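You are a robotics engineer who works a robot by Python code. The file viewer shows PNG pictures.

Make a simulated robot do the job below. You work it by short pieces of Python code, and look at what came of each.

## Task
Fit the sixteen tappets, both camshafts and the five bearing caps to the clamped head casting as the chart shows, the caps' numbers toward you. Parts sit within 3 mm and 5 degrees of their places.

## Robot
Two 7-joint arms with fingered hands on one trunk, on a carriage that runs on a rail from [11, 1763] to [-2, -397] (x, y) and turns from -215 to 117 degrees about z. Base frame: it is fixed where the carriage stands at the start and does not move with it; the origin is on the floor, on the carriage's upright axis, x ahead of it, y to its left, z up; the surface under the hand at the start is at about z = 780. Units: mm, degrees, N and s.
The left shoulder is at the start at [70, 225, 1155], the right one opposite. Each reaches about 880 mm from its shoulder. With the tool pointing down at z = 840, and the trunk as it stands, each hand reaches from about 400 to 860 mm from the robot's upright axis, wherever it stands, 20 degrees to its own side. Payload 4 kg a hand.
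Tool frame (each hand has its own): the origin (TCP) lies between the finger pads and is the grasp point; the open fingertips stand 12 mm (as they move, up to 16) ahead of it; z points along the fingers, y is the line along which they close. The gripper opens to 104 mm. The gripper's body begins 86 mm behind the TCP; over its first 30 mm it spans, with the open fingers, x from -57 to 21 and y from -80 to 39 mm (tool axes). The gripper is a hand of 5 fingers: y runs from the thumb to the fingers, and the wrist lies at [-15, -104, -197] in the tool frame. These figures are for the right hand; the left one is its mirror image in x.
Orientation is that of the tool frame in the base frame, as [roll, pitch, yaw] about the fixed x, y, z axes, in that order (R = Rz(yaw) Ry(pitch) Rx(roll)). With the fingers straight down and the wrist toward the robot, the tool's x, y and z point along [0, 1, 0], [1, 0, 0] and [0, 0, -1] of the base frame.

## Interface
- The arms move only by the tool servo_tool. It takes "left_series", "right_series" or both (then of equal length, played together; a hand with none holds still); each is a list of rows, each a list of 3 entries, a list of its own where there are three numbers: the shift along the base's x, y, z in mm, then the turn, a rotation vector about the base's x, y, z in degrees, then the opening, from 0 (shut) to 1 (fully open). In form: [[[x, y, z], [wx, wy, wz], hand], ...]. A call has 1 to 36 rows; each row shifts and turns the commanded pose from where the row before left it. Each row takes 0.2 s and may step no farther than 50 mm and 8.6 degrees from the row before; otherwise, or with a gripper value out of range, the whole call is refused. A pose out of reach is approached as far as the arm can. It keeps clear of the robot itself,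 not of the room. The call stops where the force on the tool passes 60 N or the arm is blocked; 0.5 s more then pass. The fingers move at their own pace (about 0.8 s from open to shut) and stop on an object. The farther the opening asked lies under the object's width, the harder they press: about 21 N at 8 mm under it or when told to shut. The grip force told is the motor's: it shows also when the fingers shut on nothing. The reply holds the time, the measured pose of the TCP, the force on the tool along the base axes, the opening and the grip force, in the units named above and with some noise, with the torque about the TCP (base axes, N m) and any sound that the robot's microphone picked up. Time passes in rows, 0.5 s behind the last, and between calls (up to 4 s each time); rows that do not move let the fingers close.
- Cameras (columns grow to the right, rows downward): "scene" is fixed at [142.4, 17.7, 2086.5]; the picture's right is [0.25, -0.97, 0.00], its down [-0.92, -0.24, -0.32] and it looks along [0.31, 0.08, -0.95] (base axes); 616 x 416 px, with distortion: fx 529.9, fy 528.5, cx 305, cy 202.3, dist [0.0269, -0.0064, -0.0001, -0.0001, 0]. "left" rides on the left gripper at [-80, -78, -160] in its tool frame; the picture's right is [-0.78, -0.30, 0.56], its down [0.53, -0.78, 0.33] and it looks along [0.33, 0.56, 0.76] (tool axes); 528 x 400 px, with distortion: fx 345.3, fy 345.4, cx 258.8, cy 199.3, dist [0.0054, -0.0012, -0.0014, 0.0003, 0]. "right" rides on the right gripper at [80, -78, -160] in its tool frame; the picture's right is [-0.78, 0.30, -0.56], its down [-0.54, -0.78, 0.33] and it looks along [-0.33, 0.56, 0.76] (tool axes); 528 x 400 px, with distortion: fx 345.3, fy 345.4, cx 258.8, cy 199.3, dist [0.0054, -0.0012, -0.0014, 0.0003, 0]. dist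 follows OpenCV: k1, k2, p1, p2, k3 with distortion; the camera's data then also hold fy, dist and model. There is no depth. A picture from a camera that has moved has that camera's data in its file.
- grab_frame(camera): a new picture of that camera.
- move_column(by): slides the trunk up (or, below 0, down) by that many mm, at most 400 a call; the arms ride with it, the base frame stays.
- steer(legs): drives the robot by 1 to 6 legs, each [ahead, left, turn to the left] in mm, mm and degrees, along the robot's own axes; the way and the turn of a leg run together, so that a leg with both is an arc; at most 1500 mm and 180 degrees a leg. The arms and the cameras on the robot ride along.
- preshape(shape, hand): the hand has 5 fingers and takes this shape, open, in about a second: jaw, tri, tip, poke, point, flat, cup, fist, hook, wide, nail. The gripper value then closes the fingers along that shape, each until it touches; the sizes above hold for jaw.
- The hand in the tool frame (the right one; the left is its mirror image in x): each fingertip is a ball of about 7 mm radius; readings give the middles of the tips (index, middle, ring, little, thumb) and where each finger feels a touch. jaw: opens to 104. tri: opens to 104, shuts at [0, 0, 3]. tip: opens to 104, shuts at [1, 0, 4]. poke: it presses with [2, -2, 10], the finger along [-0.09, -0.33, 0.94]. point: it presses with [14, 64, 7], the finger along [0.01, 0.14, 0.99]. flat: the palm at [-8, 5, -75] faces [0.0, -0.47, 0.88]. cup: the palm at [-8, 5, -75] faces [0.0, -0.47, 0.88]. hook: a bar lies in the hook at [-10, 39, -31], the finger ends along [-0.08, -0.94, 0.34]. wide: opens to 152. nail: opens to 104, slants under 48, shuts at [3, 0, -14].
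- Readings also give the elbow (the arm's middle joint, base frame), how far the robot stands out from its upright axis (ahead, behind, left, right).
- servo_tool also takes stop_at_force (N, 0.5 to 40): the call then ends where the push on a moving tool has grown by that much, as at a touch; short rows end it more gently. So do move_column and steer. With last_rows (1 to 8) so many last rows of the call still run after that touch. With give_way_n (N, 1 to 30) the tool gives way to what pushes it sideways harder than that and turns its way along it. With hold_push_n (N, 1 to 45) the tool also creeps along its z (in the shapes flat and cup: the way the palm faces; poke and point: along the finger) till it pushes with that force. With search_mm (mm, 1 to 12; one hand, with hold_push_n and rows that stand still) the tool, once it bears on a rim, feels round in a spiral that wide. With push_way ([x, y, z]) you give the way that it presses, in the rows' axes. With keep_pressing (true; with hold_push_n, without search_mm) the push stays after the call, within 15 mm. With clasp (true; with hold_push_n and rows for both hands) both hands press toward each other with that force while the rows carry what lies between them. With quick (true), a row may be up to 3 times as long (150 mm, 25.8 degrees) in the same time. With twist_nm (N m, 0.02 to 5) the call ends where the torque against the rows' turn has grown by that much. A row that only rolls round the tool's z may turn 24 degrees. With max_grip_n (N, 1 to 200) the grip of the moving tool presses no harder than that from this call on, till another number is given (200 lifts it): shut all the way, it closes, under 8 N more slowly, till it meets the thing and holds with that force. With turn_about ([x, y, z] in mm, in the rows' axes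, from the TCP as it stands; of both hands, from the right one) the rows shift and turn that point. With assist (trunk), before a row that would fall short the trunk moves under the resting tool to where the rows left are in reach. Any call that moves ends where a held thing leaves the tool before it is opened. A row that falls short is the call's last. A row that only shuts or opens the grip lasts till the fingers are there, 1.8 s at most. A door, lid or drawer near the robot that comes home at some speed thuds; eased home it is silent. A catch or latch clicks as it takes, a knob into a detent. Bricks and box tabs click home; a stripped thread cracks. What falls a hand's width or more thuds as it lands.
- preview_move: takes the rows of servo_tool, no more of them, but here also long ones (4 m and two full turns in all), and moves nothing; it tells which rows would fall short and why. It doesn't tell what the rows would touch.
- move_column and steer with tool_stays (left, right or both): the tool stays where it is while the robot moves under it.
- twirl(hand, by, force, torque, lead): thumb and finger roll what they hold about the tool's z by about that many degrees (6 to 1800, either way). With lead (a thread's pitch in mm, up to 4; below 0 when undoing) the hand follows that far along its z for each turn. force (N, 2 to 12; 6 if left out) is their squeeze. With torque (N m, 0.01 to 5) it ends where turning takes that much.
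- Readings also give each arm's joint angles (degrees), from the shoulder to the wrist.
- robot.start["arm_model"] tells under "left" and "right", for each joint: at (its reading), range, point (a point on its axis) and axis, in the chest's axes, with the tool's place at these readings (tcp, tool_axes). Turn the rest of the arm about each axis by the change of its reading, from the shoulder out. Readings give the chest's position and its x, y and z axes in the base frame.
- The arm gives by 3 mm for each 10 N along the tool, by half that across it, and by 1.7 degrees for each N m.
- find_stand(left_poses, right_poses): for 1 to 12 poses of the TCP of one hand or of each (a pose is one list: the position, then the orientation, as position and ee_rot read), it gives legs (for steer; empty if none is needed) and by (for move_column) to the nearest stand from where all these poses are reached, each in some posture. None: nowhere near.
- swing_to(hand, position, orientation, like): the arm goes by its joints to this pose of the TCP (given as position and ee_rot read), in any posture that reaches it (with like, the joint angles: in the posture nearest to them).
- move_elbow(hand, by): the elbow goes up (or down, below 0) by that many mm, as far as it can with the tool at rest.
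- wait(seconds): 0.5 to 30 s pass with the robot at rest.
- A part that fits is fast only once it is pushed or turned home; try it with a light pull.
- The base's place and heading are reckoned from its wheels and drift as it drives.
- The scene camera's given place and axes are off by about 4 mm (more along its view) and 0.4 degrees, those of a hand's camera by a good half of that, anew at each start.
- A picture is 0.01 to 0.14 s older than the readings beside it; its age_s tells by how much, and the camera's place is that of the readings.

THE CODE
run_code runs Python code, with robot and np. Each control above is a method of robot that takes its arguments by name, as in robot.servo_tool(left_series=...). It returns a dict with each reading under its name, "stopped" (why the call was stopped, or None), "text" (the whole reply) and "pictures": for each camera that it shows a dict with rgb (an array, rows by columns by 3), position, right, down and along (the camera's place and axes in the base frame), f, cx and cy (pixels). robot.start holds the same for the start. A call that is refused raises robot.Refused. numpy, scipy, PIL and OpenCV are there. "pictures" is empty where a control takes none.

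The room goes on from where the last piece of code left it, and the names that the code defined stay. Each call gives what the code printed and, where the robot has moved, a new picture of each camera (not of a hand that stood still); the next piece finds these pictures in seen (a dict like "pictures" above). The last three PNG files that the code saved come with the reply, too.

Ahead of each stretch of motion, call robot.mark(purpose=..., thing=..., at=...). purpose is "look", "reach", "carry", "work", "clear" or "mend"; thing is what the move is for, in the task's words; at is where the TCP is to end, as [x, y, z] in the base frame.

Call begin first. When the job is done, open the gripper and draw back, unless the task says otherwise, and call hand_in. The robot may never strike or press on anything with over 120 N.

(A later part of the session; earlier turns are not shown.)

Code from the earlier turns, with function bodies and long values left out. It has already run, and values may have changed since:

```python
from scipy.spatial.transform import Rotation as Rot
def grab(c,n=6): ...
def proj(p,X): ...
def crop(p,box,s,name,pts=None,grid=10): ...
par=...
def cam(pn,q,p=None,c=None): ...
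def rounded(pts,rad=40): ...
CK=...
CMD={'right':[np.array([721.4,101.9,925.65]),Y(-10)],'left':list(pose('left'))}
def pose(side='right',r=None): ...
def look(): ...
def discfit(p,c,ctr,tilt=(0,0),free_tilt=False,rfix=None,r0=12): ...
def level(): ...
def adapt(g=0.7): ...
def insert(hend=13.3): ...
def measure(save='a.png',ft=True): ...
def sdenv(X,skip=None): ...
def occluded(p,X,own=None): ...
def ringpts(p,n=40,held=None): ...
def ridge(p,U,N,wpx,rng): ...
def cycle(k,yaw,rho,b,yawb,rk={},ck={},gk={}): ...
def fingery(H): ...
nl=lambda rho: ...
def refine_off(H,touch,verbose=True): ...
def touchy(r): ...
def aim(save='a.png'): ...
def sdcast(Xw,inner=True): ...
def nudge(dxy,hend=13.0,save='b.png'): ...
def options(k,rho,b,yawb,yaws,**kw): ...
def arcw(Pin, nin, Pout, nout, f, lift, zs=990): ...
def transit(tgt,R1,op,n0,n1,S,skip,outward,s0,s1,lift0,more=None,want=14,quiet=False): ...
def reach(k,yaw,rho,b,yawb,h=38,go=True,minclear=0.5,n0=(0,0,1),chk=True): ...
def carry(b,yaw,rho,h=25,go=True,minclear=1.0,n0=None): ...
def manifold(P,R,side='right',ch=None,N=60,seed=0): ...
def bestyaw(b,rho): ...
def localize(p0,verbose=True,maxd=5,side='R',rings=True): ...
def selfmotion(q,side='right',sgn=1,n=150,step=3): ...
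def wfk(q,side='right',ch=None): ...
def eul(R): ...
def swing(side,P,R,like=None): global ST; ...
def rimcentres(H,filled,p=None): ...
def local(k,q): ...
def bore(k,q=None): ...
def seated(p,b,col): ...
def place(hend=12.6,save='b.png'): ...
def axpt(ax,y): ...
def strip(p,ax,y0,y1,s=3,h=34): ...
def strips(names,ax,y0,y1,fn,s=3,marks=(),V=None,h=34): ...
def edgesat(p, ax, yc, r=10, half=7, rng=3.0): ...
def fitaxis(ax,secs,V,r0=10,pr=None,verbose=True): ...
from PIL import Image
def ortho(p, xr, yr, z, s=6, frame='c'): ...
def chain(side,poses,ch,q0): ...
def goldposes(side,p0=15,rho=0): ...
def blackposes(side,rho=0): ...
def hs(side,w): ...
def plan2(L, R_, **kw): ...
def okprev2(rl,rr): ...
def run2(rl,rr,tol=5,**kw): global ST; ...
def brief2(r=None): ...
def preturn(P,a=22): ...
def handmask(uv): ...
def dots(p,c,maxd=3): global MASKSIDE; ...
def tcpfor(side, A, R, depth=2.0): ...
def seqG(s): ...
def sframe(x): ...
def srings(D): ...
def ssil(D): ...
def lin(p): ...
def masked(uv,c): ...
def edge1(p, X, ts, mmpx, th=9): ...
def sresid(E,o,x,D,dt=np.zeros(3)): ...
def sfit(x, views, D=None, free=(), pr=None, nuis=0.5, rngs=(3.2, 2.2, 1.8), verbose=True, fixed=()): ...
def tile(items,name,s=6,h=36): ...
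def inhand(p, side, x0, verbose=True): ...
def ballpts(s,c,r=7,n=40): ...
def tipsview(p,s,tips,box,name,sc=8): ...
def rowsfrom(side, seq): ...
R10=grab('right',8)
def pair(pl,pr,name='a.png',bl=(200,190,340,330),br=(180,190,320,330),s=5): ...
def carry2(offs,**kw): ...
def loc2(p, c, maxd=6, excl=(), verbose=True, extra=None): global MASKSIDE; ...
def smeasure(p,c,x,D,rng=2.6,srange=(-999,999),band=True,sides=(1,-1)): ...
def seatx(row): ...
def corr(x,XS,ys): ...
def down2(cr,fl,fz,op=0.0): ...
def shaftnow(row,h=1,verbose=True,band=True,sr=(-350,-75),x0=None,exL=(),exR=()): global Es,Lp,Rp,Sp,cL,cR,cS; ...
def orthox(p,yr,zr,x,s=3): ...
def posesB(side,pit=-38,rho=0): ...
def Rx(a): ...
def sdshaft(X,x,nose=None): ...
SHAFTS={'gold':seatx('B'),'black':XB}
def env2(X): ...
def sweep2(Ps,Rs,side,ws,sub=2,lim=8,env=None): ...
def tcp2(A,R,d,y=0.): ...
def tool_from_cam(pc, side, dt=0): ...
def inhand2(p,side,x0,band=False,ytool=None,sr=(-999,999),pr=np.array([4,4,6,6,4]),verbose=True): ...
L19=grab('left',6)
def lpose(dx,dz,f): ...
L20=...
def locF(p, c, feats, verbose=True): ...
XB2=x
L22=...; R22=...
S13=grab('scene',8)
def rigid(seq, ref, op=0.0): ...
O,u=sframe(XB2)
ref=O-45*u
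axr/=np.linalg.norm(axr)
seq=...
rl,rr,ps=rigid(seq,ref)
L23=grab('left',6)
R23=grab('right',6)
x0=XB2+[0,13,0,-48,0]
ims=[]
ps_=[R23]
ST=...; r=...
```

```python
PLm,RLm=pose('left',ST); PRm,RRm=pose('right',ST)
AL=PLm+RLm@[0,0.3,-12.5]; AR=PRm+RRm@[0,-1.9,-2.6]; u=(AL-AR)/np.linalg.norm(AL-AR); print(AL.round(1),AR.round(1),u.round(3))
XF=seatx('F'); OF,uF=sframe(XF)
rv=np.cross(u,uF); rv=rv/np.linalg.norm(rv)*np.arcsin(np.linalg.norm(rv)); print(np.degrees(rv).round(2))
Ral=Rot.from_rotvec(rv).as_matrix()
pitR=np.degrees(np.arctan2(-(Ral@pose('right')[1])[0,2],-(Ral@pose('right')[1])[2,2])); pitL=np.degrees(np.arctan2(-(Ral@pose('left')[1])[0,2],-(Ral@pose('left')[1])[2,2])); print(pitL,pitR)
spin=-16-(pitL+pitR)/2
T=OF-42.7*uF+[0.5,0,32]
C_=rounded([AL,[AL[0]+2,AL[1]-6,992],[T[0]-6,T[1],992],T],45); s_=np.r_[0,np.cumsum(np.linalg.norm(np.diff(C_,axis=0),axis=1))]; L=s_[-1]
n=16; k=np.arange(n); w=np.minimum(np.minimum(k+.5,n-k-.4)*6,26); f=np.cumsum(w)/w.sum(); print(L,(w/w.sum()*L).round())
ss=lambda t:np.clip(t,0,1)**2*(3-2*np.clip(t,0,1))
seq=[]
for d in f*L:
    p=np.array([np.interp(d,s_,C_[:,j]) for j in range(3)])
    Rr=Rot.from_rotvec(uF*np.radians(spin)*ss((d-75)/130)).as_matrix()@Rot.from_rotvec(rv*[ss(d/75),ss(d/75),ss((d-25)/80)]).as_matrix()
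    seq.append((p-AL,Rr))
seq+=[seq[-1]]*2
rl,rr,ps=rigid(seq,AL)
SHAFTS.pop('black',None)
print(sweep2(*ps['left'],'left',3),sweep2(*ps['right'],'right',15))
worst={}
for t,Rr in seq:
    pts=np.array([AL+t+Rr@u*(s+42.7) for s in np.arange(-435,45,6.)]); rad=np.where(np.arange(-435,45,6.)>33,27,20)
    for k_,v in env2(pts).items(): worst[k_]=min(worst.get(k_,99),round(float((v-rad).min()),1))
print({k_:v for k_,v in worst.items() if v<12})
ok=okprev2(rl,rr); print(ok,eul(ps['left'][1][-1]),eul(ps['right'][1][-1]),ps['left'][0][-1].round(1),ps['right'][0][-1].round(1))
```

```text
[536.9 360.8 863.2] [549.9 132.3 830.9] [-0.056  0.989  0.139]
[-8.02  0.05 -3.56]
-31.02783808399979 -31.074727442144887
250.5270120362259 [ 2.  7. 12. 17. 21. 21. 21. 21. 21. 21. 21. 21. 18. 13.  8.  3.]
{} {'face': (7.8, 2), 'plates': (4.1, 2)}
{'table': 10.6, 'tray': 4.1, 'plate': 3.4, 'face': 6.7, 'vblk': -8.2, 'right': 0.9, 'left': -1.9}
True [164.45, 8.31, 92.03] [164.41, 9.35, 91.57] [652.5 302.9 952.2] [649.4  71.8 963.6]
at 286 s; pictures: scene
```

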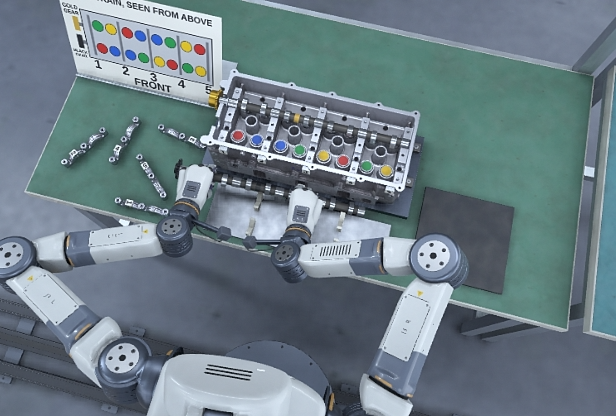

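```python
robot.mark(purpose='carry',thing='black-gear camshaft',at=ps['right'][0][-1].round().tolist())
r=run2(rl,rr,tol=12); brief2(); print(r['left_fingertips'],r['right_fingertips'])
L24=grab('left',8); R24=grab('right',8); S14=grab('scene',8)
crop(L24,(0,0,528,400),2.4,'a.png',grid=20); crop(R24,(0,0,528,400),2.4,'b.png',grid=20); crop(S14,(190,60,430,210),5.5,'c.png',grid=20)
```

```text
stop None t 289.3
  left P [653.5, 302.8, 950.3] [164.4, 7.8, 91.5] cmd [652.5 302.9 952.2] F [-0.4, -2.8, -6.5] T [0.26, 0.02, -0.1] w 11.6 g 21.4 q [86.3, 48.4, -74.6, 105.4, 48.6, -70.0, 65.1]
  right P [651.5, 74.4, 965.0] [164.8, 9.4, 92.1] cmd [649.4  71.7 963.6] F [0.6, 3.1, -8.8] T [0.0, -0.02, 0.05] w 14.4 g 20.6 q [110.9, 22.1, -103.0, 96.1, -124.7, 74.8, -105.1]
   * left_mean force [0.21, -2.5, -6.55]
   * left_touch [[-2.0, 8.9, -7.4], [11.0, 4.0, -29.8], [29.9, 5.6, -37.0], None, [-2.9, -7.6, -9.2]]
   * right_mean force [0.4, 2.26, -8.38]
   * right_touch [[1.7, 9.3, 2.0], None, None, None, [0.8, -11.8, 2.3]]
[[-2.1, 6.7, 1.8], [7.9, -1.7, -59.3], [24.7, -3.2, -66.7], [36.8, -6.2, -69.7], [-1.7, -7.4, 0.9]] [[1.2, 12.1, 3.4], [-7.4, -1.8, -59.4], [-25.1, -4.5, -65.9], [-36.8, -5.7, -71.1], [1.7, -14.6, 4.3]]
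at 289 s; pictures: scene, right, left, a.png, b.png, c.png
```

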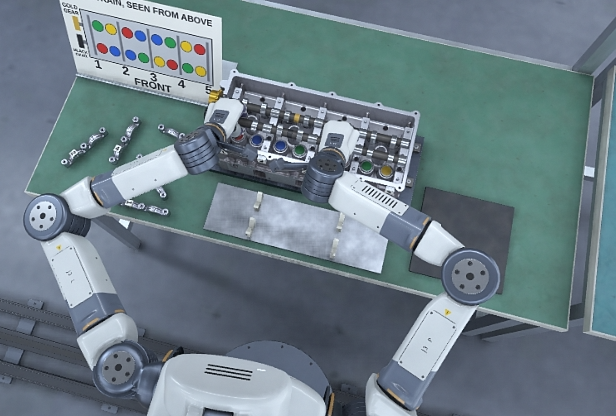

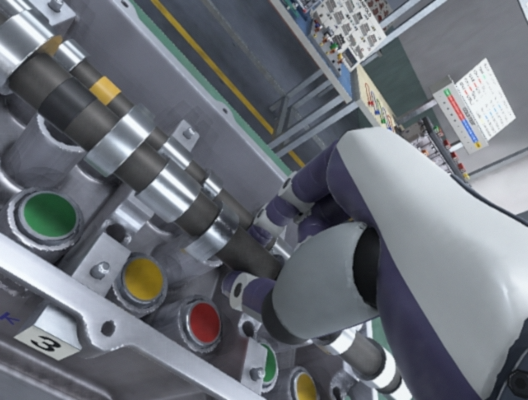

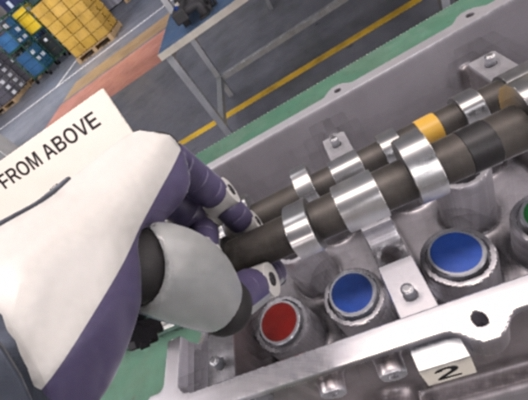

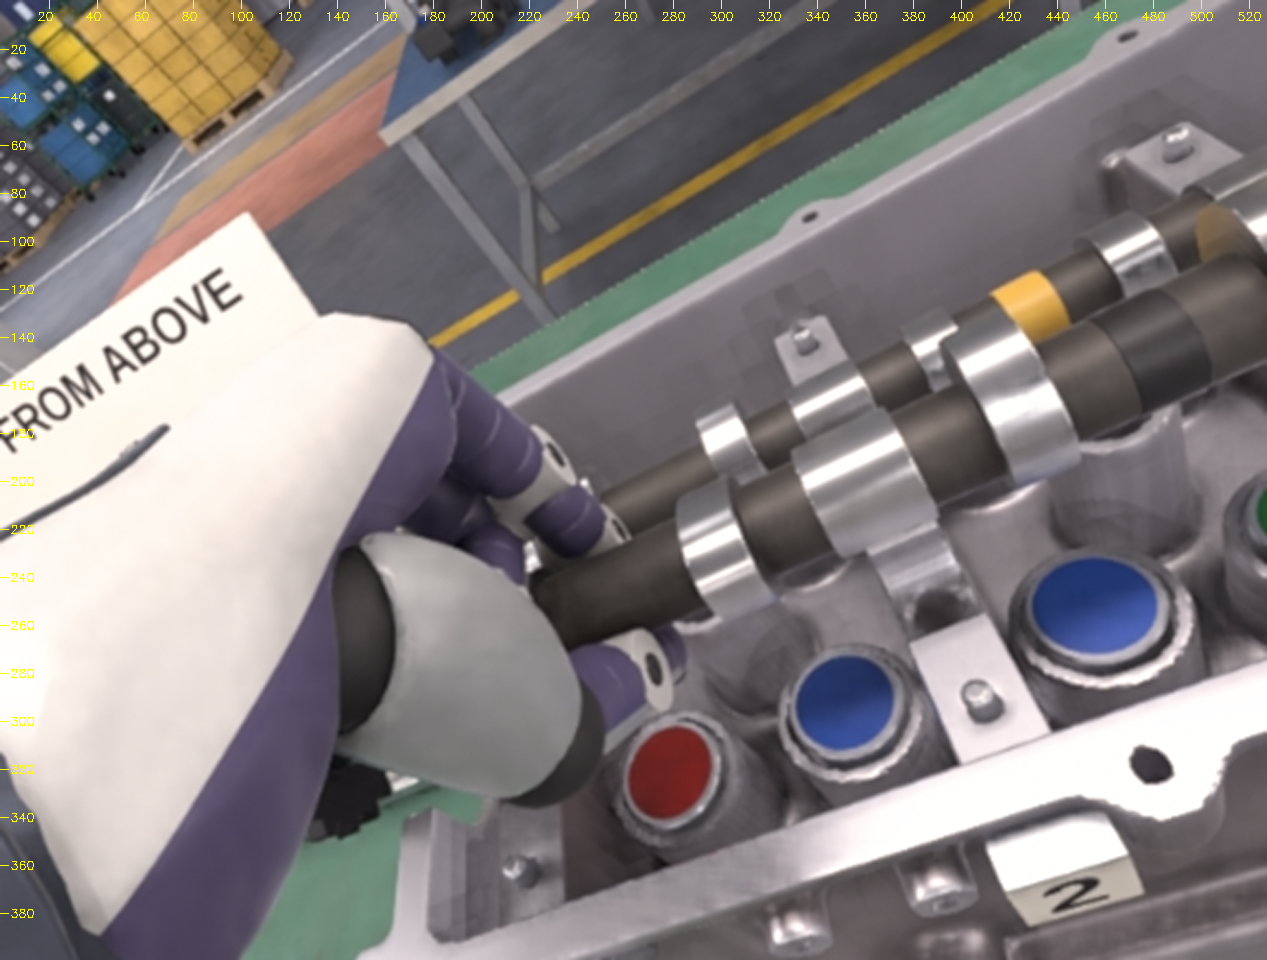

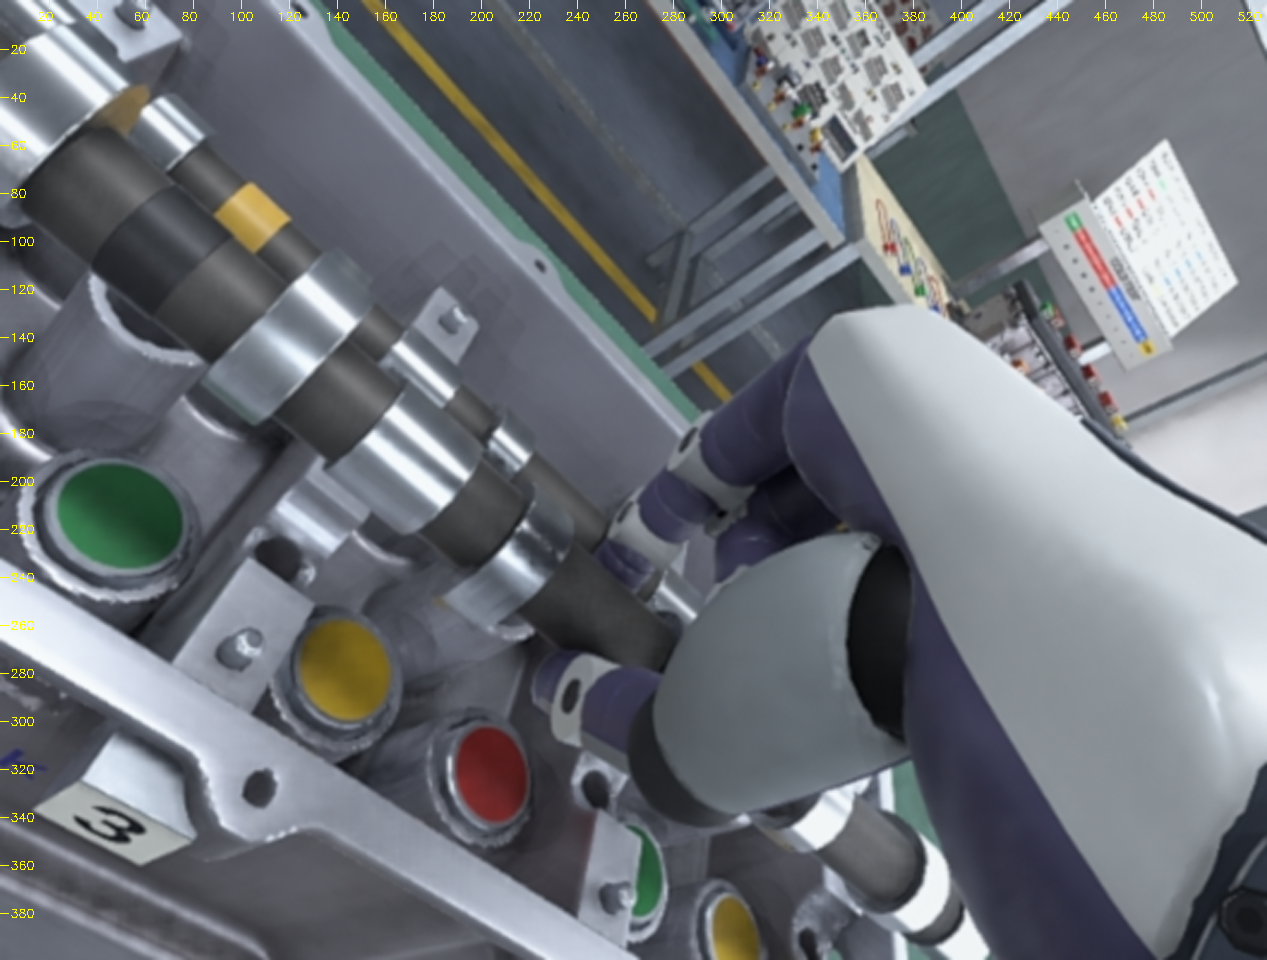

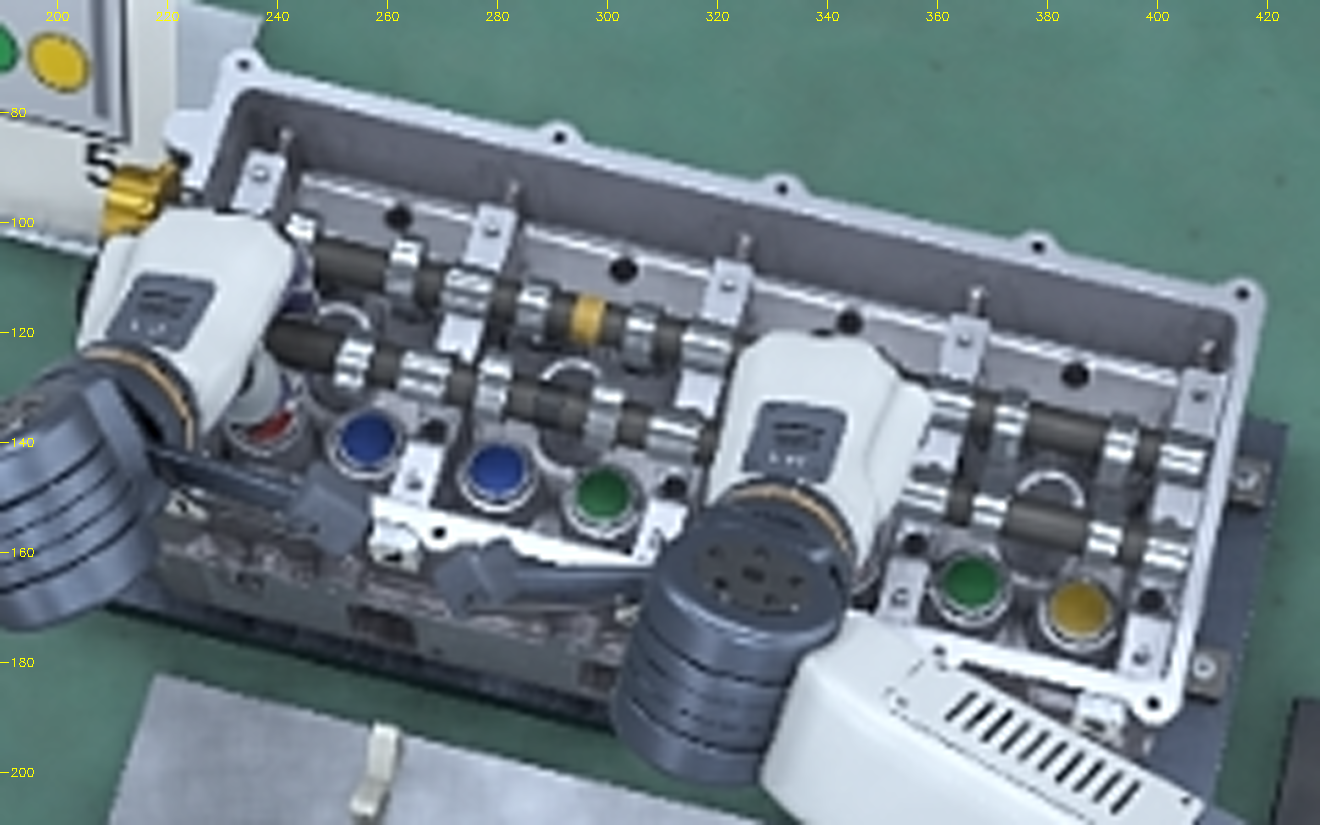

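```python
FCOL=dict(zip(['F%d'%i for i in range(1,9)],'rbbgyrgy'))
def loc3(p,c,bores,maxd=6,excl=(),verbose=True):
    ex=[k for k in CK if k[0] in 'Pvh']+list(excl)
    d=loc2(p,c,maxd,ex,verbose=False)[0]
    for it in range(2):
        extra=[]
        for b_ in bores:
            B=bore(b_)+[0,0,3.5]; cc,rr,tl,s_,n_=discfit(d,FCOL[b_],B)
            if n_>35 and abs(rr-12)<.7: extra.append((B,proj(d,cc)[0]))
        out=loc2(p,c,maxd,ex,verbose=verbose and it==1,extra=extra); d=out[0]
    return out
cL,PtL,RtL,_=loc3(L24,'L',('F1','F2','F3')); cR,PtR,RtR,_=loc3(R24,'R',('F4','F5','F6')); cS=cam(None,par,S14,'S')
xg,_,dtg,_=sfit(seatx('B'),[(cS,'S',dict(srange=(-440,-60)))],nuis=.01,pr=np.array([.01,3,3,3,3])); print('gold by scene',(xg-seatx('B')).round(2))
x,_,dt,Es=sfit(XF+[1,33,0,0,0],[(cL,'L',{}),(cR,'R',{}),(cS,'S',dict(band=False,srange=(-440,-60)))],nuis=.25,rngs=(4,3,2.2,1.6)); print('  off',(x-XF).round(2)); XB3=x
cr=corr(x,XF,{'left':304,'right':72}); print(cr)
crop(cL,(200,60,528,330),3.8,'a.png',pts=proj(cL,[e[3] for e in Es[0]]),grid=20); crop(cR,(0,30,420,400),3,'b.png',pts=proj(cR,[e[3] for e in Es[1]]),grid=20)
```

```text
loc L [ 0.02 -0.73 -0.64 -0.02  0.02 -0.03] ['B2', 'B3', 'F2'] [0.0, 0.1, -0.1, -0.1, -0.1, -0.2, 0.1, -0.2, -0.1, 0.2, 0.2, 0.4]
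loc R [ 1.27  0.37 -0.96 -0.02 -0.01  0.02] ['B3', 'F3'] [0.1, -0.0, -0.0, -0.1, -0.0, 0.1, 0.1, 0.9, -0.1, -0.8]
shaft [712.09 929.73   6.04   0.65 347.4 ] sd [0.01 0.39 1.7  2.79 0.13] {}
   [(71, 0.49, [-0.0, -0.0, 0.0])]
gold by scene [ 0.   -0.66  0.33  0.65  0.75]
shaft [651.77 965.93   9.97  -1.28 348.  ] sd [0.21 0.25 0.99 1.37 0.2 ] {}
   [(23, 1.2, [-0.1, -0.4, -0.1]), (33, 1.19, [-0.0, 0.1, 0.0]), (58, 0.4, [0.1, 0.1, 0.1])]
  off [ 2.69 35.53  4.26 -1.28  0.99]
{'left': array([ -3.34220126,  -0.98862342, -35.33463609]), 'right': array([ -2.35430599,  -0.98862342, -35.63259534])}
at 289 s; pictures: a.png, b.png
```

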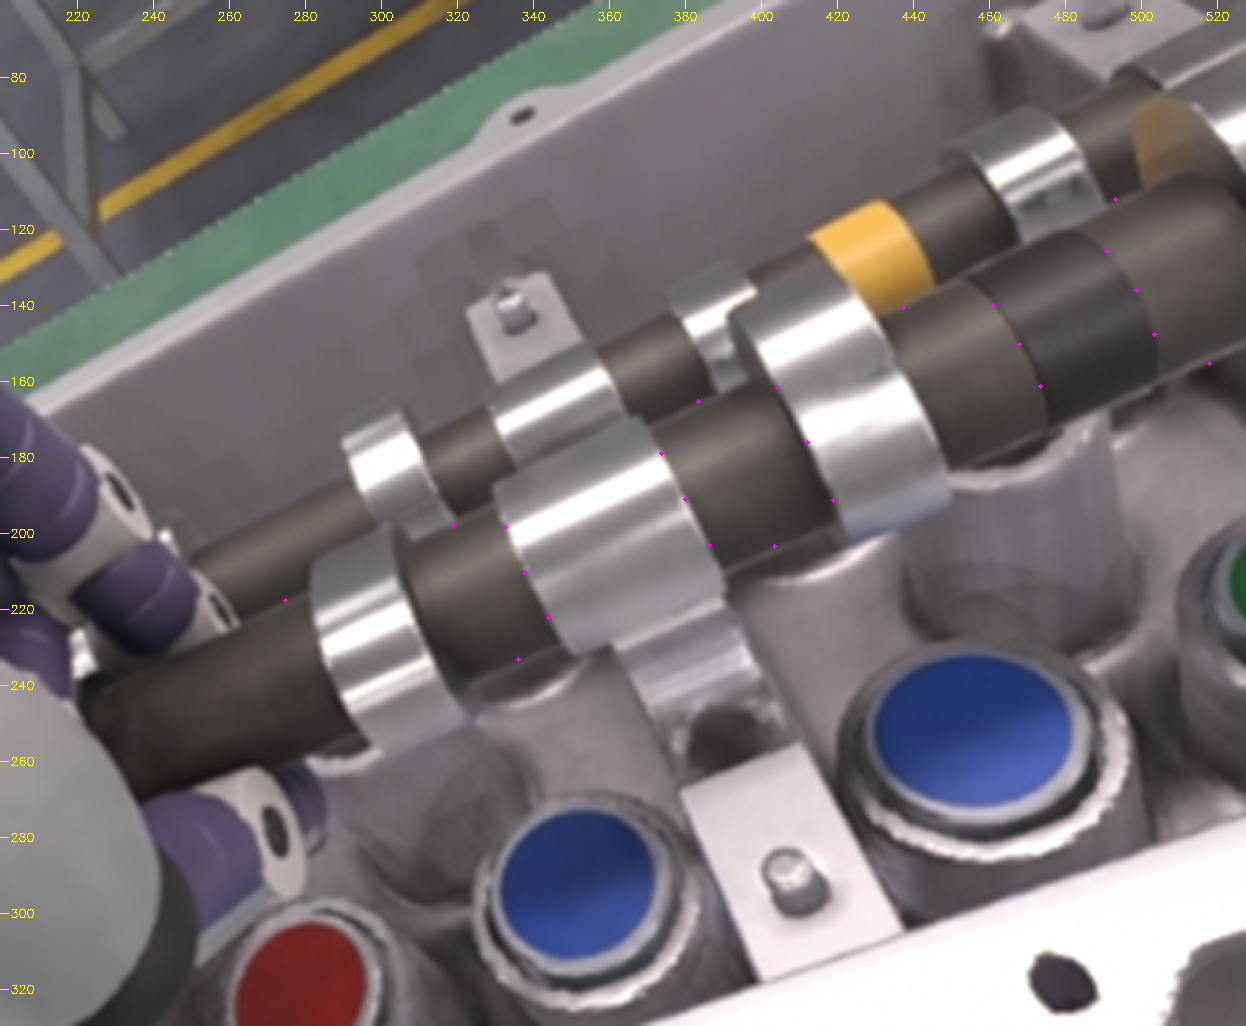

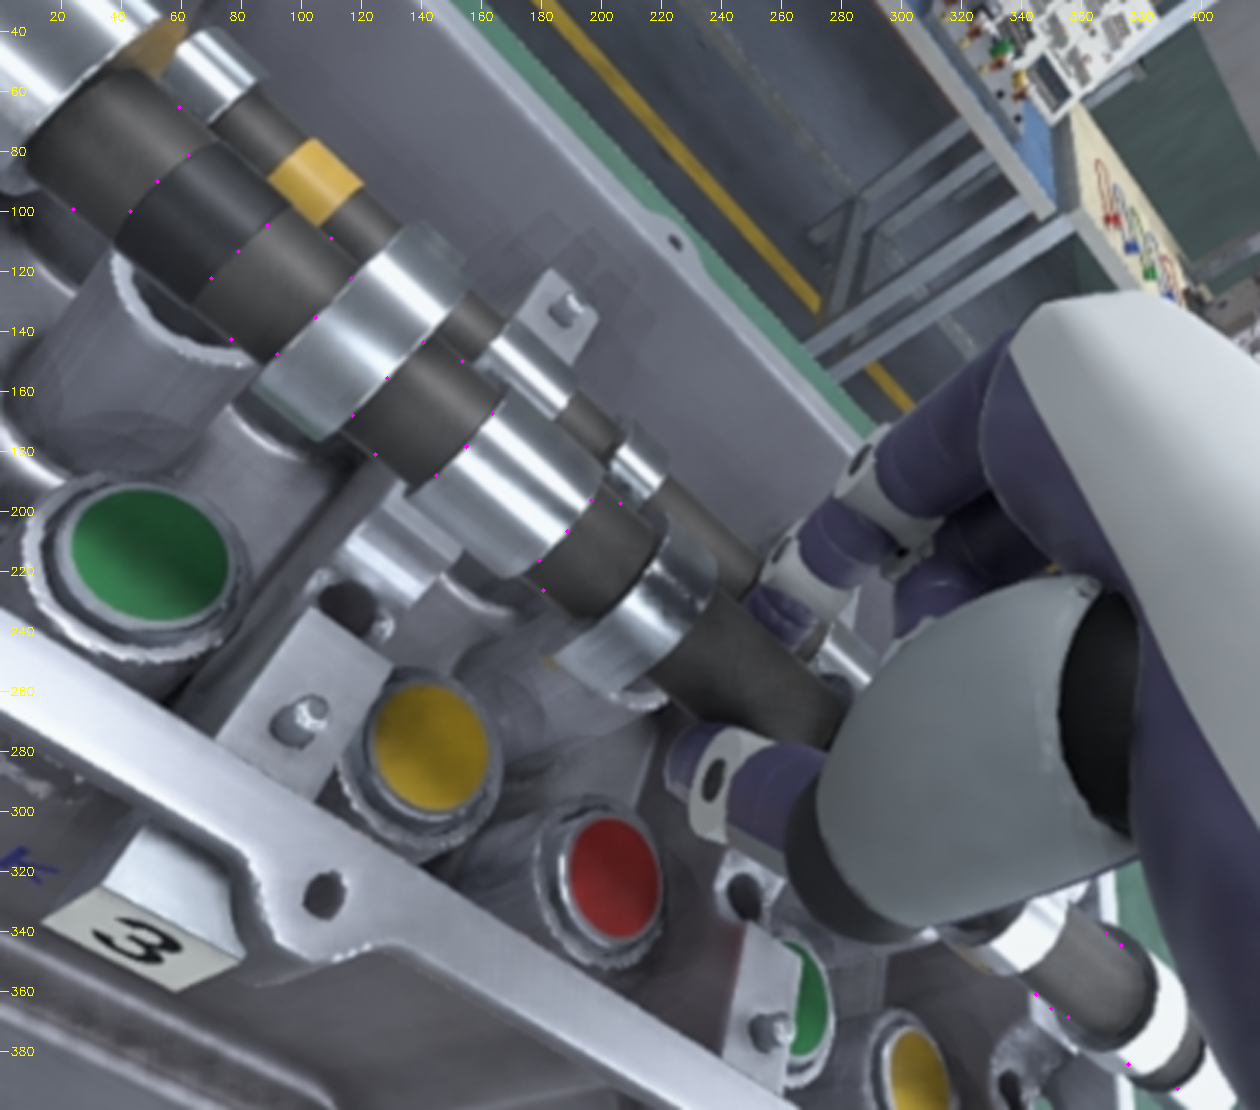

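```python
cr['left'][2]+=5.0; cr['right'][2]+=2.0
for s,w_ in(('left',2),('right',14)):
    P_,R_=pose(s); print(s,sweep2([P_,P_+cr[s]],[R_,R_],s,w_,sub=4))
rl,rr=down2(cr,[.4,.8,1,1,1,1,1,1,1,1],[.06,.16,.3,.45,.6,.72,.82,.9,.96,1])
assert okprev2(rl,rr)
robot.mark(purpose='carry',thing='black-gear camshaft',at=(CMD['right'][0]+cr['right']).round().tolist())
r=run2(rl,rr,tol=12,stop_at_force=4); brief2(); print(r['left_fingertips'],r['right_fingertips'])
def blacknow(x0,show=True):
    global cL,cR,cS,Lp,Rp,Sp
    Lp=grab('left',6); Rp=grab('right',6); Sp=grab('scene',8)
    cL=loc3(Lp,'L',('F1','F2','F3'))[0]; cR=loc3(Rp,'R',('F4','F5','F6'))[0]; cS=cam(None,par,Sp,'S')
    x,_,dt,Es=sfit(x0,[(cL,'L',{}),(cR,'R',{}),(cS,'S',dict(band=False,srange=(-440,-60)))],nuis=.25,rngs=(4,3,2.2,1.6)); print('  off',(x-XF).round(2),'h at J1,J5',(axpt(x,[347,-79])[:,2]-XF[1]).round(1))
    if show: crop(cL,(120,100,528,400),3,'a.png',grid=20); crop(cR,(0,100,420,400),3,'b.png',grid=20)
    return x
x=blacknow(XF+[0,6,0,10,0])
```

```text
left {'plates': (3.9, 0), 'front': (0.0, 0), 'tube': (0.6, 0)}
right {'plates': (3.2, 0), 'front': (0.3, 0), 'tube': (0.4, 0)}
stop None t 291.5
  left P [650.3, 301.9, 921.9] [164.3, 7.6, 91.4] cmd [649.2 301.9 921.9] F [-0.9, -0.4, -6.8] T [0.36, 0.0, -0.08] w 11.2 g 21.0 q [83.8, 49.1, -76.4, 107.1, 45.1, -68.1, 67.7]
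  right P [647.8, 72.9, 932.1] [164.8, 9.3, 92.2] cmd [647.   70.8 929.9] F [0.2, 2.9, -7.8] T [-0.03, -0.05, 0.03] w 14.4 g 21.0 q [108.2, 22.3, -104.8, 97.9, -128.3, 74.0, -101.7]
   * left_touch [[-2.9, 9.9, -6.3], [11.4, 3.1, -30.6], [29.7, 8.9, -34.8], None, [-2.9, -7.2, -8.6]]
   * right_touch [[1.2, 9.4, 1.6], None, None, None, [1.3, -11.1, 1.8]]
[[-2.1, 6.7, 1.8], [7.9, -1.7, -59.3], [24.7, -3.2, -66.7], [36.8, -6.2, -69.7], [-1.7, -7.4, 0.9]] [[1.2, 12.1, 3.4], [-7.4, -1.8, -59.4], [-25.1, -4.5, -65.9], [-36.8, -5.7, -71.1], [1.7, -14.6, 4.3]]
Traceback (most recent call last):
  File "code139", line 11, in blacknow
    cL=loc3(Lp,'L',('F1','F2','F3'))[0]; cR=loc3(Rp,'R',('F4','F5','F6'))[0]; cS=cam(None,par,Sp,'S')
       ~~~~^^^^^^^^^^^^^^^^^^^^^^^^^
  File "code138", line 8, in loc3
    B=bore(b_)+[0,0,3.5]; cc,rr,tl,s_,n_=discfit(d,FCOL[b_],B)
                                         ~~~~~~~^^^^^^^^^^^^^^
  File "code33", line 5, in discfit
    E=edgepts(p,c,ctr,Rn(*tilt),r,n=60,span=6 if it==0 else 3); d=ray(p,E); o=np.array(p['position'])
                                                                  ~~~^^^^^
  File "code2", line 22, in ray
    n=cv2.undistortPoints(np.array(uv,float).reshape(-1,1,2),Kof(p),np.array(p['dist'],float)).reshape(-1,2)
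      ~~~~~~~~~~~~~~~~~~~^^^^^^^^^^^^^^^^^^^^^^^^^^^^^^^^^^^^^^^^^^^^^^^^^^^^^^^^^^^^^^^^^^^^^
cv2.error: OpenCV(4.12.0) /io/opencv/modules/calib3d/src/undistort.dispatch.cpp:347: error: (-215:Assertion failed) CV_IS_MAT(_src) && CV_IS_MAT(_dst) && (_src->rows == 1 || _src->cols == 1) && (_dst->rows == 1 || _dst->cols == 1) && _src->cols + _src->rows - 1 == _dst->rows + _dst->cols - 1 && (CV_MAT_TYPE(_src->type) == CV_32FC2 || CV_MAT_TYPE(_src->type) == CV_64FC2) && (CV_MAT_TYPE(_dst->type) == CV_32FC2 || CV_MAT_TYPE(_dst->type) == CV_64FC2) in function 'cvUndistortPointsInternal'
at 292 s; pictures: scene, right, left
```

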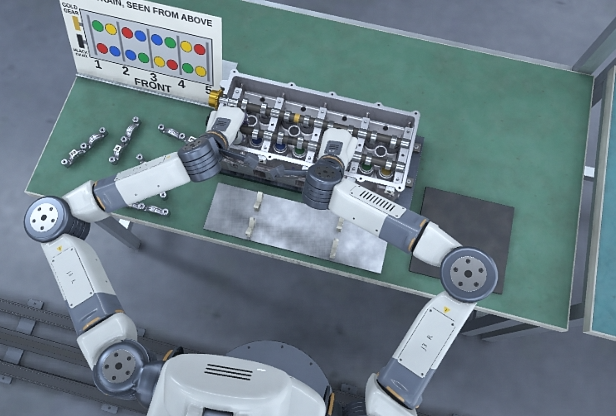

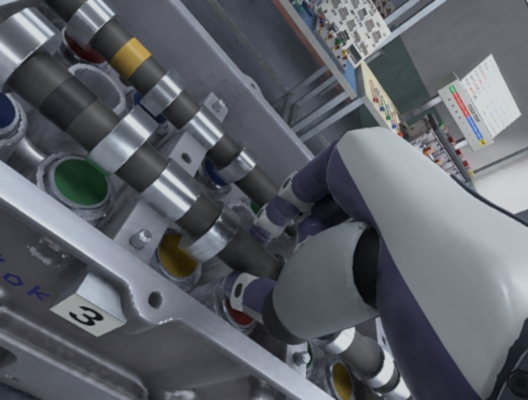

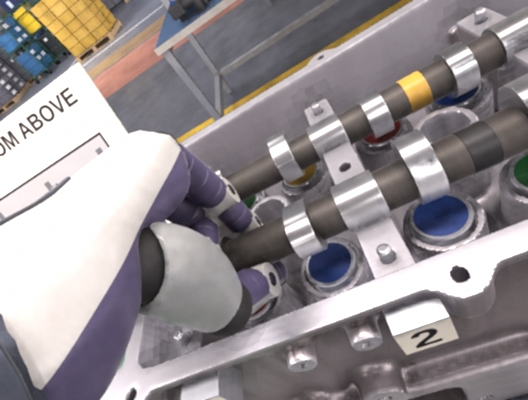

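```python
def loc3(p,c,bores,maxd=6,excl=(),verbose=True):
    ex=[k for k in CK if k[0] in 'vh' or (k[0]=='P' and k not in('P2','P3'))]+list(excl)
    d=loc2(p,c,maxd,ex,verbose=False)[0]
    for it in range(2):
        extra=[]
        for b_ in bores:
            B=bore(b_)+[0,0,3.5]
            try: cc,rr,tl,s_,n_=discfit(d,FCOL[b_],B)
            except Exception: continue
            if n_>35 and abs(rr-12)<.7: extra.append((B,proj(d,cc)[0]))
        out=loc2(p,c,maxd,ex,verbose=verbose and it==1,extra=extra); d=out[0]
    return out
def blacknow(x0,show=True):
    global cL,cR,cS,Lp,Rp,Sp
    Lp=grab('left',6); Rp=grab('right',6); Sp=grab('scene',8)
    cL=loc3(Lp,'L',('F2','F3'))[0]; cR=loc3(Rp,'R',('F4',))[0]; cS=cam(None,par,Sp,'S')
    x,_,dt,Es=sfit(x0,[(cL,'L',{}),(cR,'R',{}),(cS,'S',dict(band=False,srange=(-440,-60)))],nuis=.25,rngs=(4,3,2.2,1.6)); print('  off',(x-XF).round(2),'h at J1,J5',(axpt(x,[347,-79])[:,2]-XF[1]).round(1))
    if show: crop(cL,(120,100,528,400),3,'a.png',grid=20); crop(cR,(0,100,420,400),3,'b.png',grid=20)
    return x
x=blacknow(XF+[0,4,0,10,0])
```

```text
loc L [-0.33  0.41  0.43  0.02  0.04 -0.02] ['P2', 'F2'] [0.2, -0.1, -0.0, -0.1, -0.4, 0.1, 0.2, 0.2]
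loc R [-0.16  0.14 -0.06 -0.    0.   -0.02] ['P3', 'F3'] [0.2, 0.1, -0.0, -0.1, -0.1, 0.0]
shaft [648.22 935.35  -0.89  13.52 347.17] sd [0.22 0.25 1.01 1.36 0.22] {}
   [(27, 1.3, [0.1, -0.5, 0.0]), (32, 0.89, [0.0, 0.2, 0.0]), (51, 0.39, [-0.1, 0.1, -0.0])]
  off [-0.86  4.95 -6.6  13.52  0.17] h at J1,J5 [7.6 1.9]
at 292 s; pictures: a.png, b.png
```

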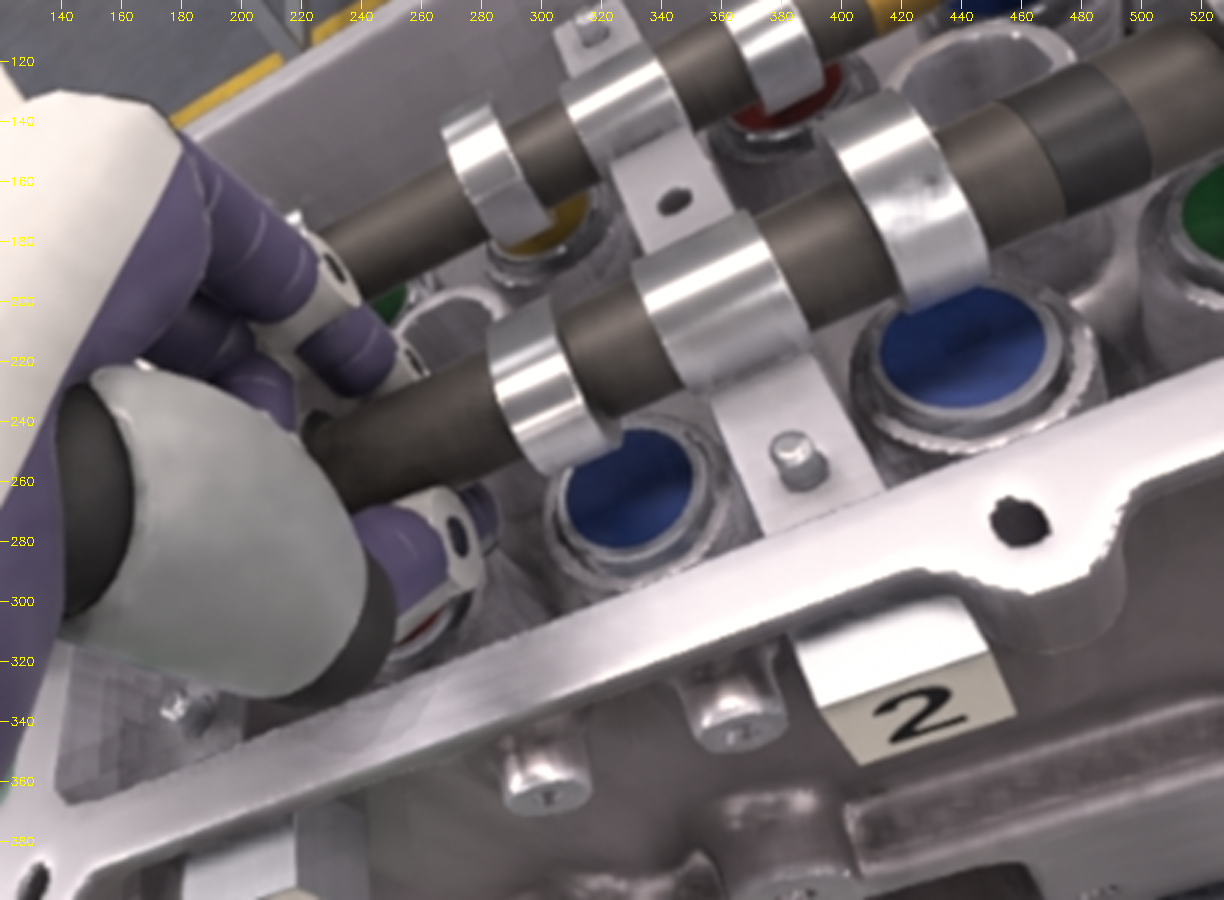

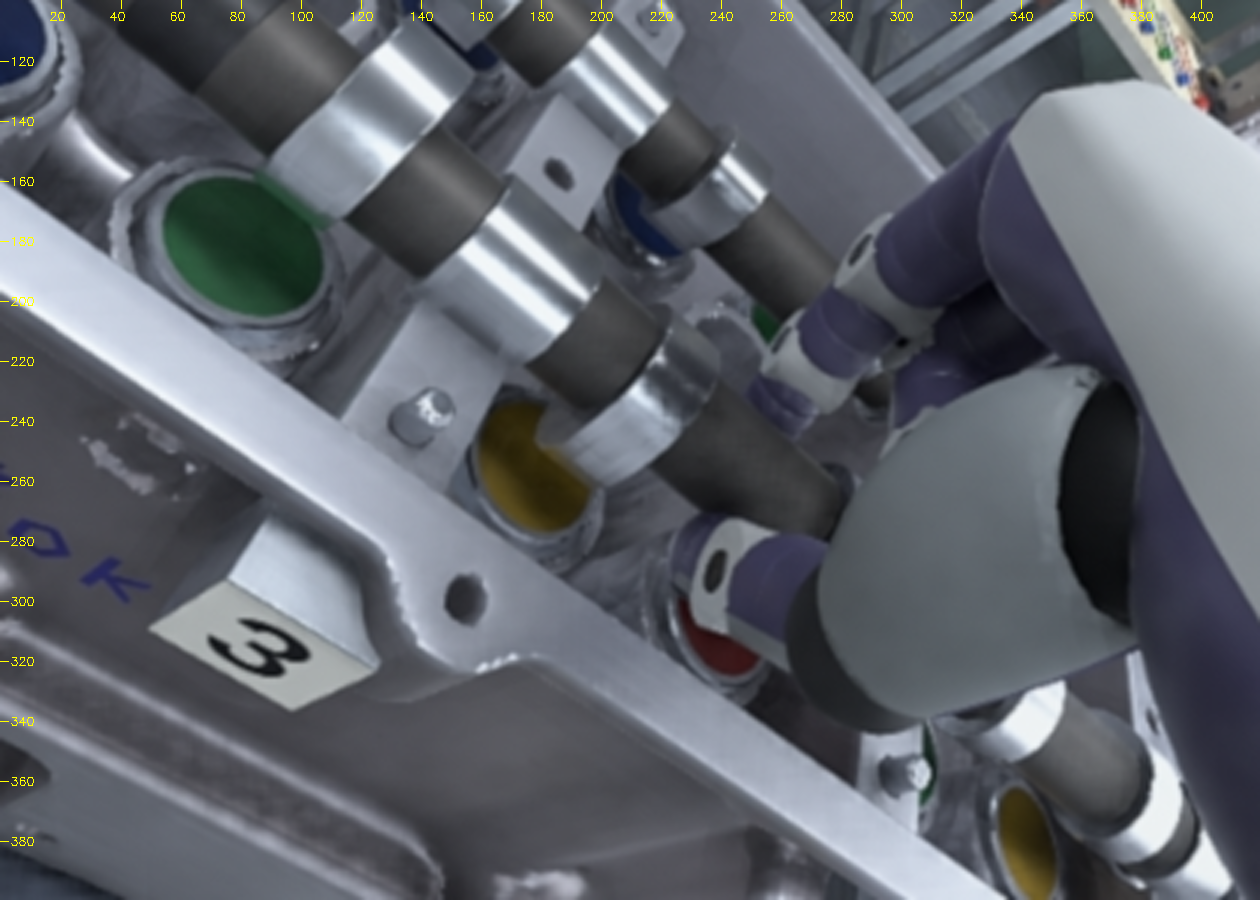

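```python
cr={'left':np.array([1.2,-0.1,-7.0]),'right':np.array([0.3,-0.1,-4.2])}
rl,rr=down2(cr,[.5,1,1,1,1,1,1],[.14,.28,.42,.56,.7,.85,1])
robot.mark(purpose='carry',thing='black-gear camshaft',at=(CMD['right'][0]+cr['right']).round().tolist())
r=run2(rl,rr,tol=12,stop_at_force=4); brief2(); print(r['left_fingertips'],r['right_fingertips'])
x=blacknow(XF+[0,2.5,0,5,0])
```

```text
resync left [-0.1 -0.2  6.5]
  resync right [0.2 2.4 6.1]
stop stopped in row 4 (left hand): the force on the tool changed by as much as was asked; the commanded pose now lies on the row's line, as far along as the tool got t 292.7
  left P [650.3, 301.6, 921.4] [164.3, 7.6, 91.6] cmd [650.3 301.6 921.4] F [-2.0, -0.7, -6.2] T [0.32, 0.0, -0.1] w 11.3 g 21.2 q [83.6, 49.0, -76.4, 106.9, 45.0, -68.0, 67.7]
  right P [647.5, 73.1, 931.8] [164.7, 9.5, 92.0] cmd [647.5  73.1 931.8] F [0.4, 0.8, -7.6] T [0.02, -0.07, 0.0] w 14.8 g 20.8 q [108.1, 22.3, -104.9, 97.9, -128.5, 74.0, -101.6]
   * left_touch [[-2.4, 10.1, -5.9], [10.3, 2.5, -31.2], [29.8, 8.3, -36.0], None, [-3.4, -8.0, -8.3]]
   * right_touch [[0.7, 10.2, 3.1], None, None, None, [0.1, -9.6, 1.3]]
   * stopped in row 4 (left hand) the force on the tool changed by as much as was asked; the commanded pose now lies on the row's line, as far along as the tool got
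[[-2.1, 6.7, 1.8], [7.9, -1.7, -59.3], [24.7, -3.2, -66.7], [36.8, -6.2, -69.7], [-1.7, -7.4, 0.9]] [[0.7, 13.3, 3.0], [-7.4, -1.8, -59.4], [-25.1, -4.5, -65.9], [-36.8, -5.7, -71.1], [0.9, -14.1, 1.9]]
loc L [-0.28  0.34  0.43  0.03  0.03 -0.02] ['P2', 'F2'] [0.2, -0.0, 0.0, -0.1, -0.5, 0.0, 0.1, 0.2]
loc R [-0.17  0.05 -0.29  0.   -0.01 -0.05] ['P3', 'F3'] [0.2, 0.2, -0.1, -0.0, -0.0, -0.1]
shaft [648.41 935.05  -2.5   12.23 346.82] sd [0.21 0.25 1.03 1.44 0.22] {}
   [(27, 1.29, [0.1, -0.6, -0.1]), (32, 0.89, [-0.0, 0.1, 0.1]), (50, 0.38, [-0.0, 0.1, -0.0])]
  off [-0.67  4.65 -8.21 12.23 -0.19] h at J1,J5 [7.1 1.8]
at 293 s; pictures: scene, a.png, b.png
```

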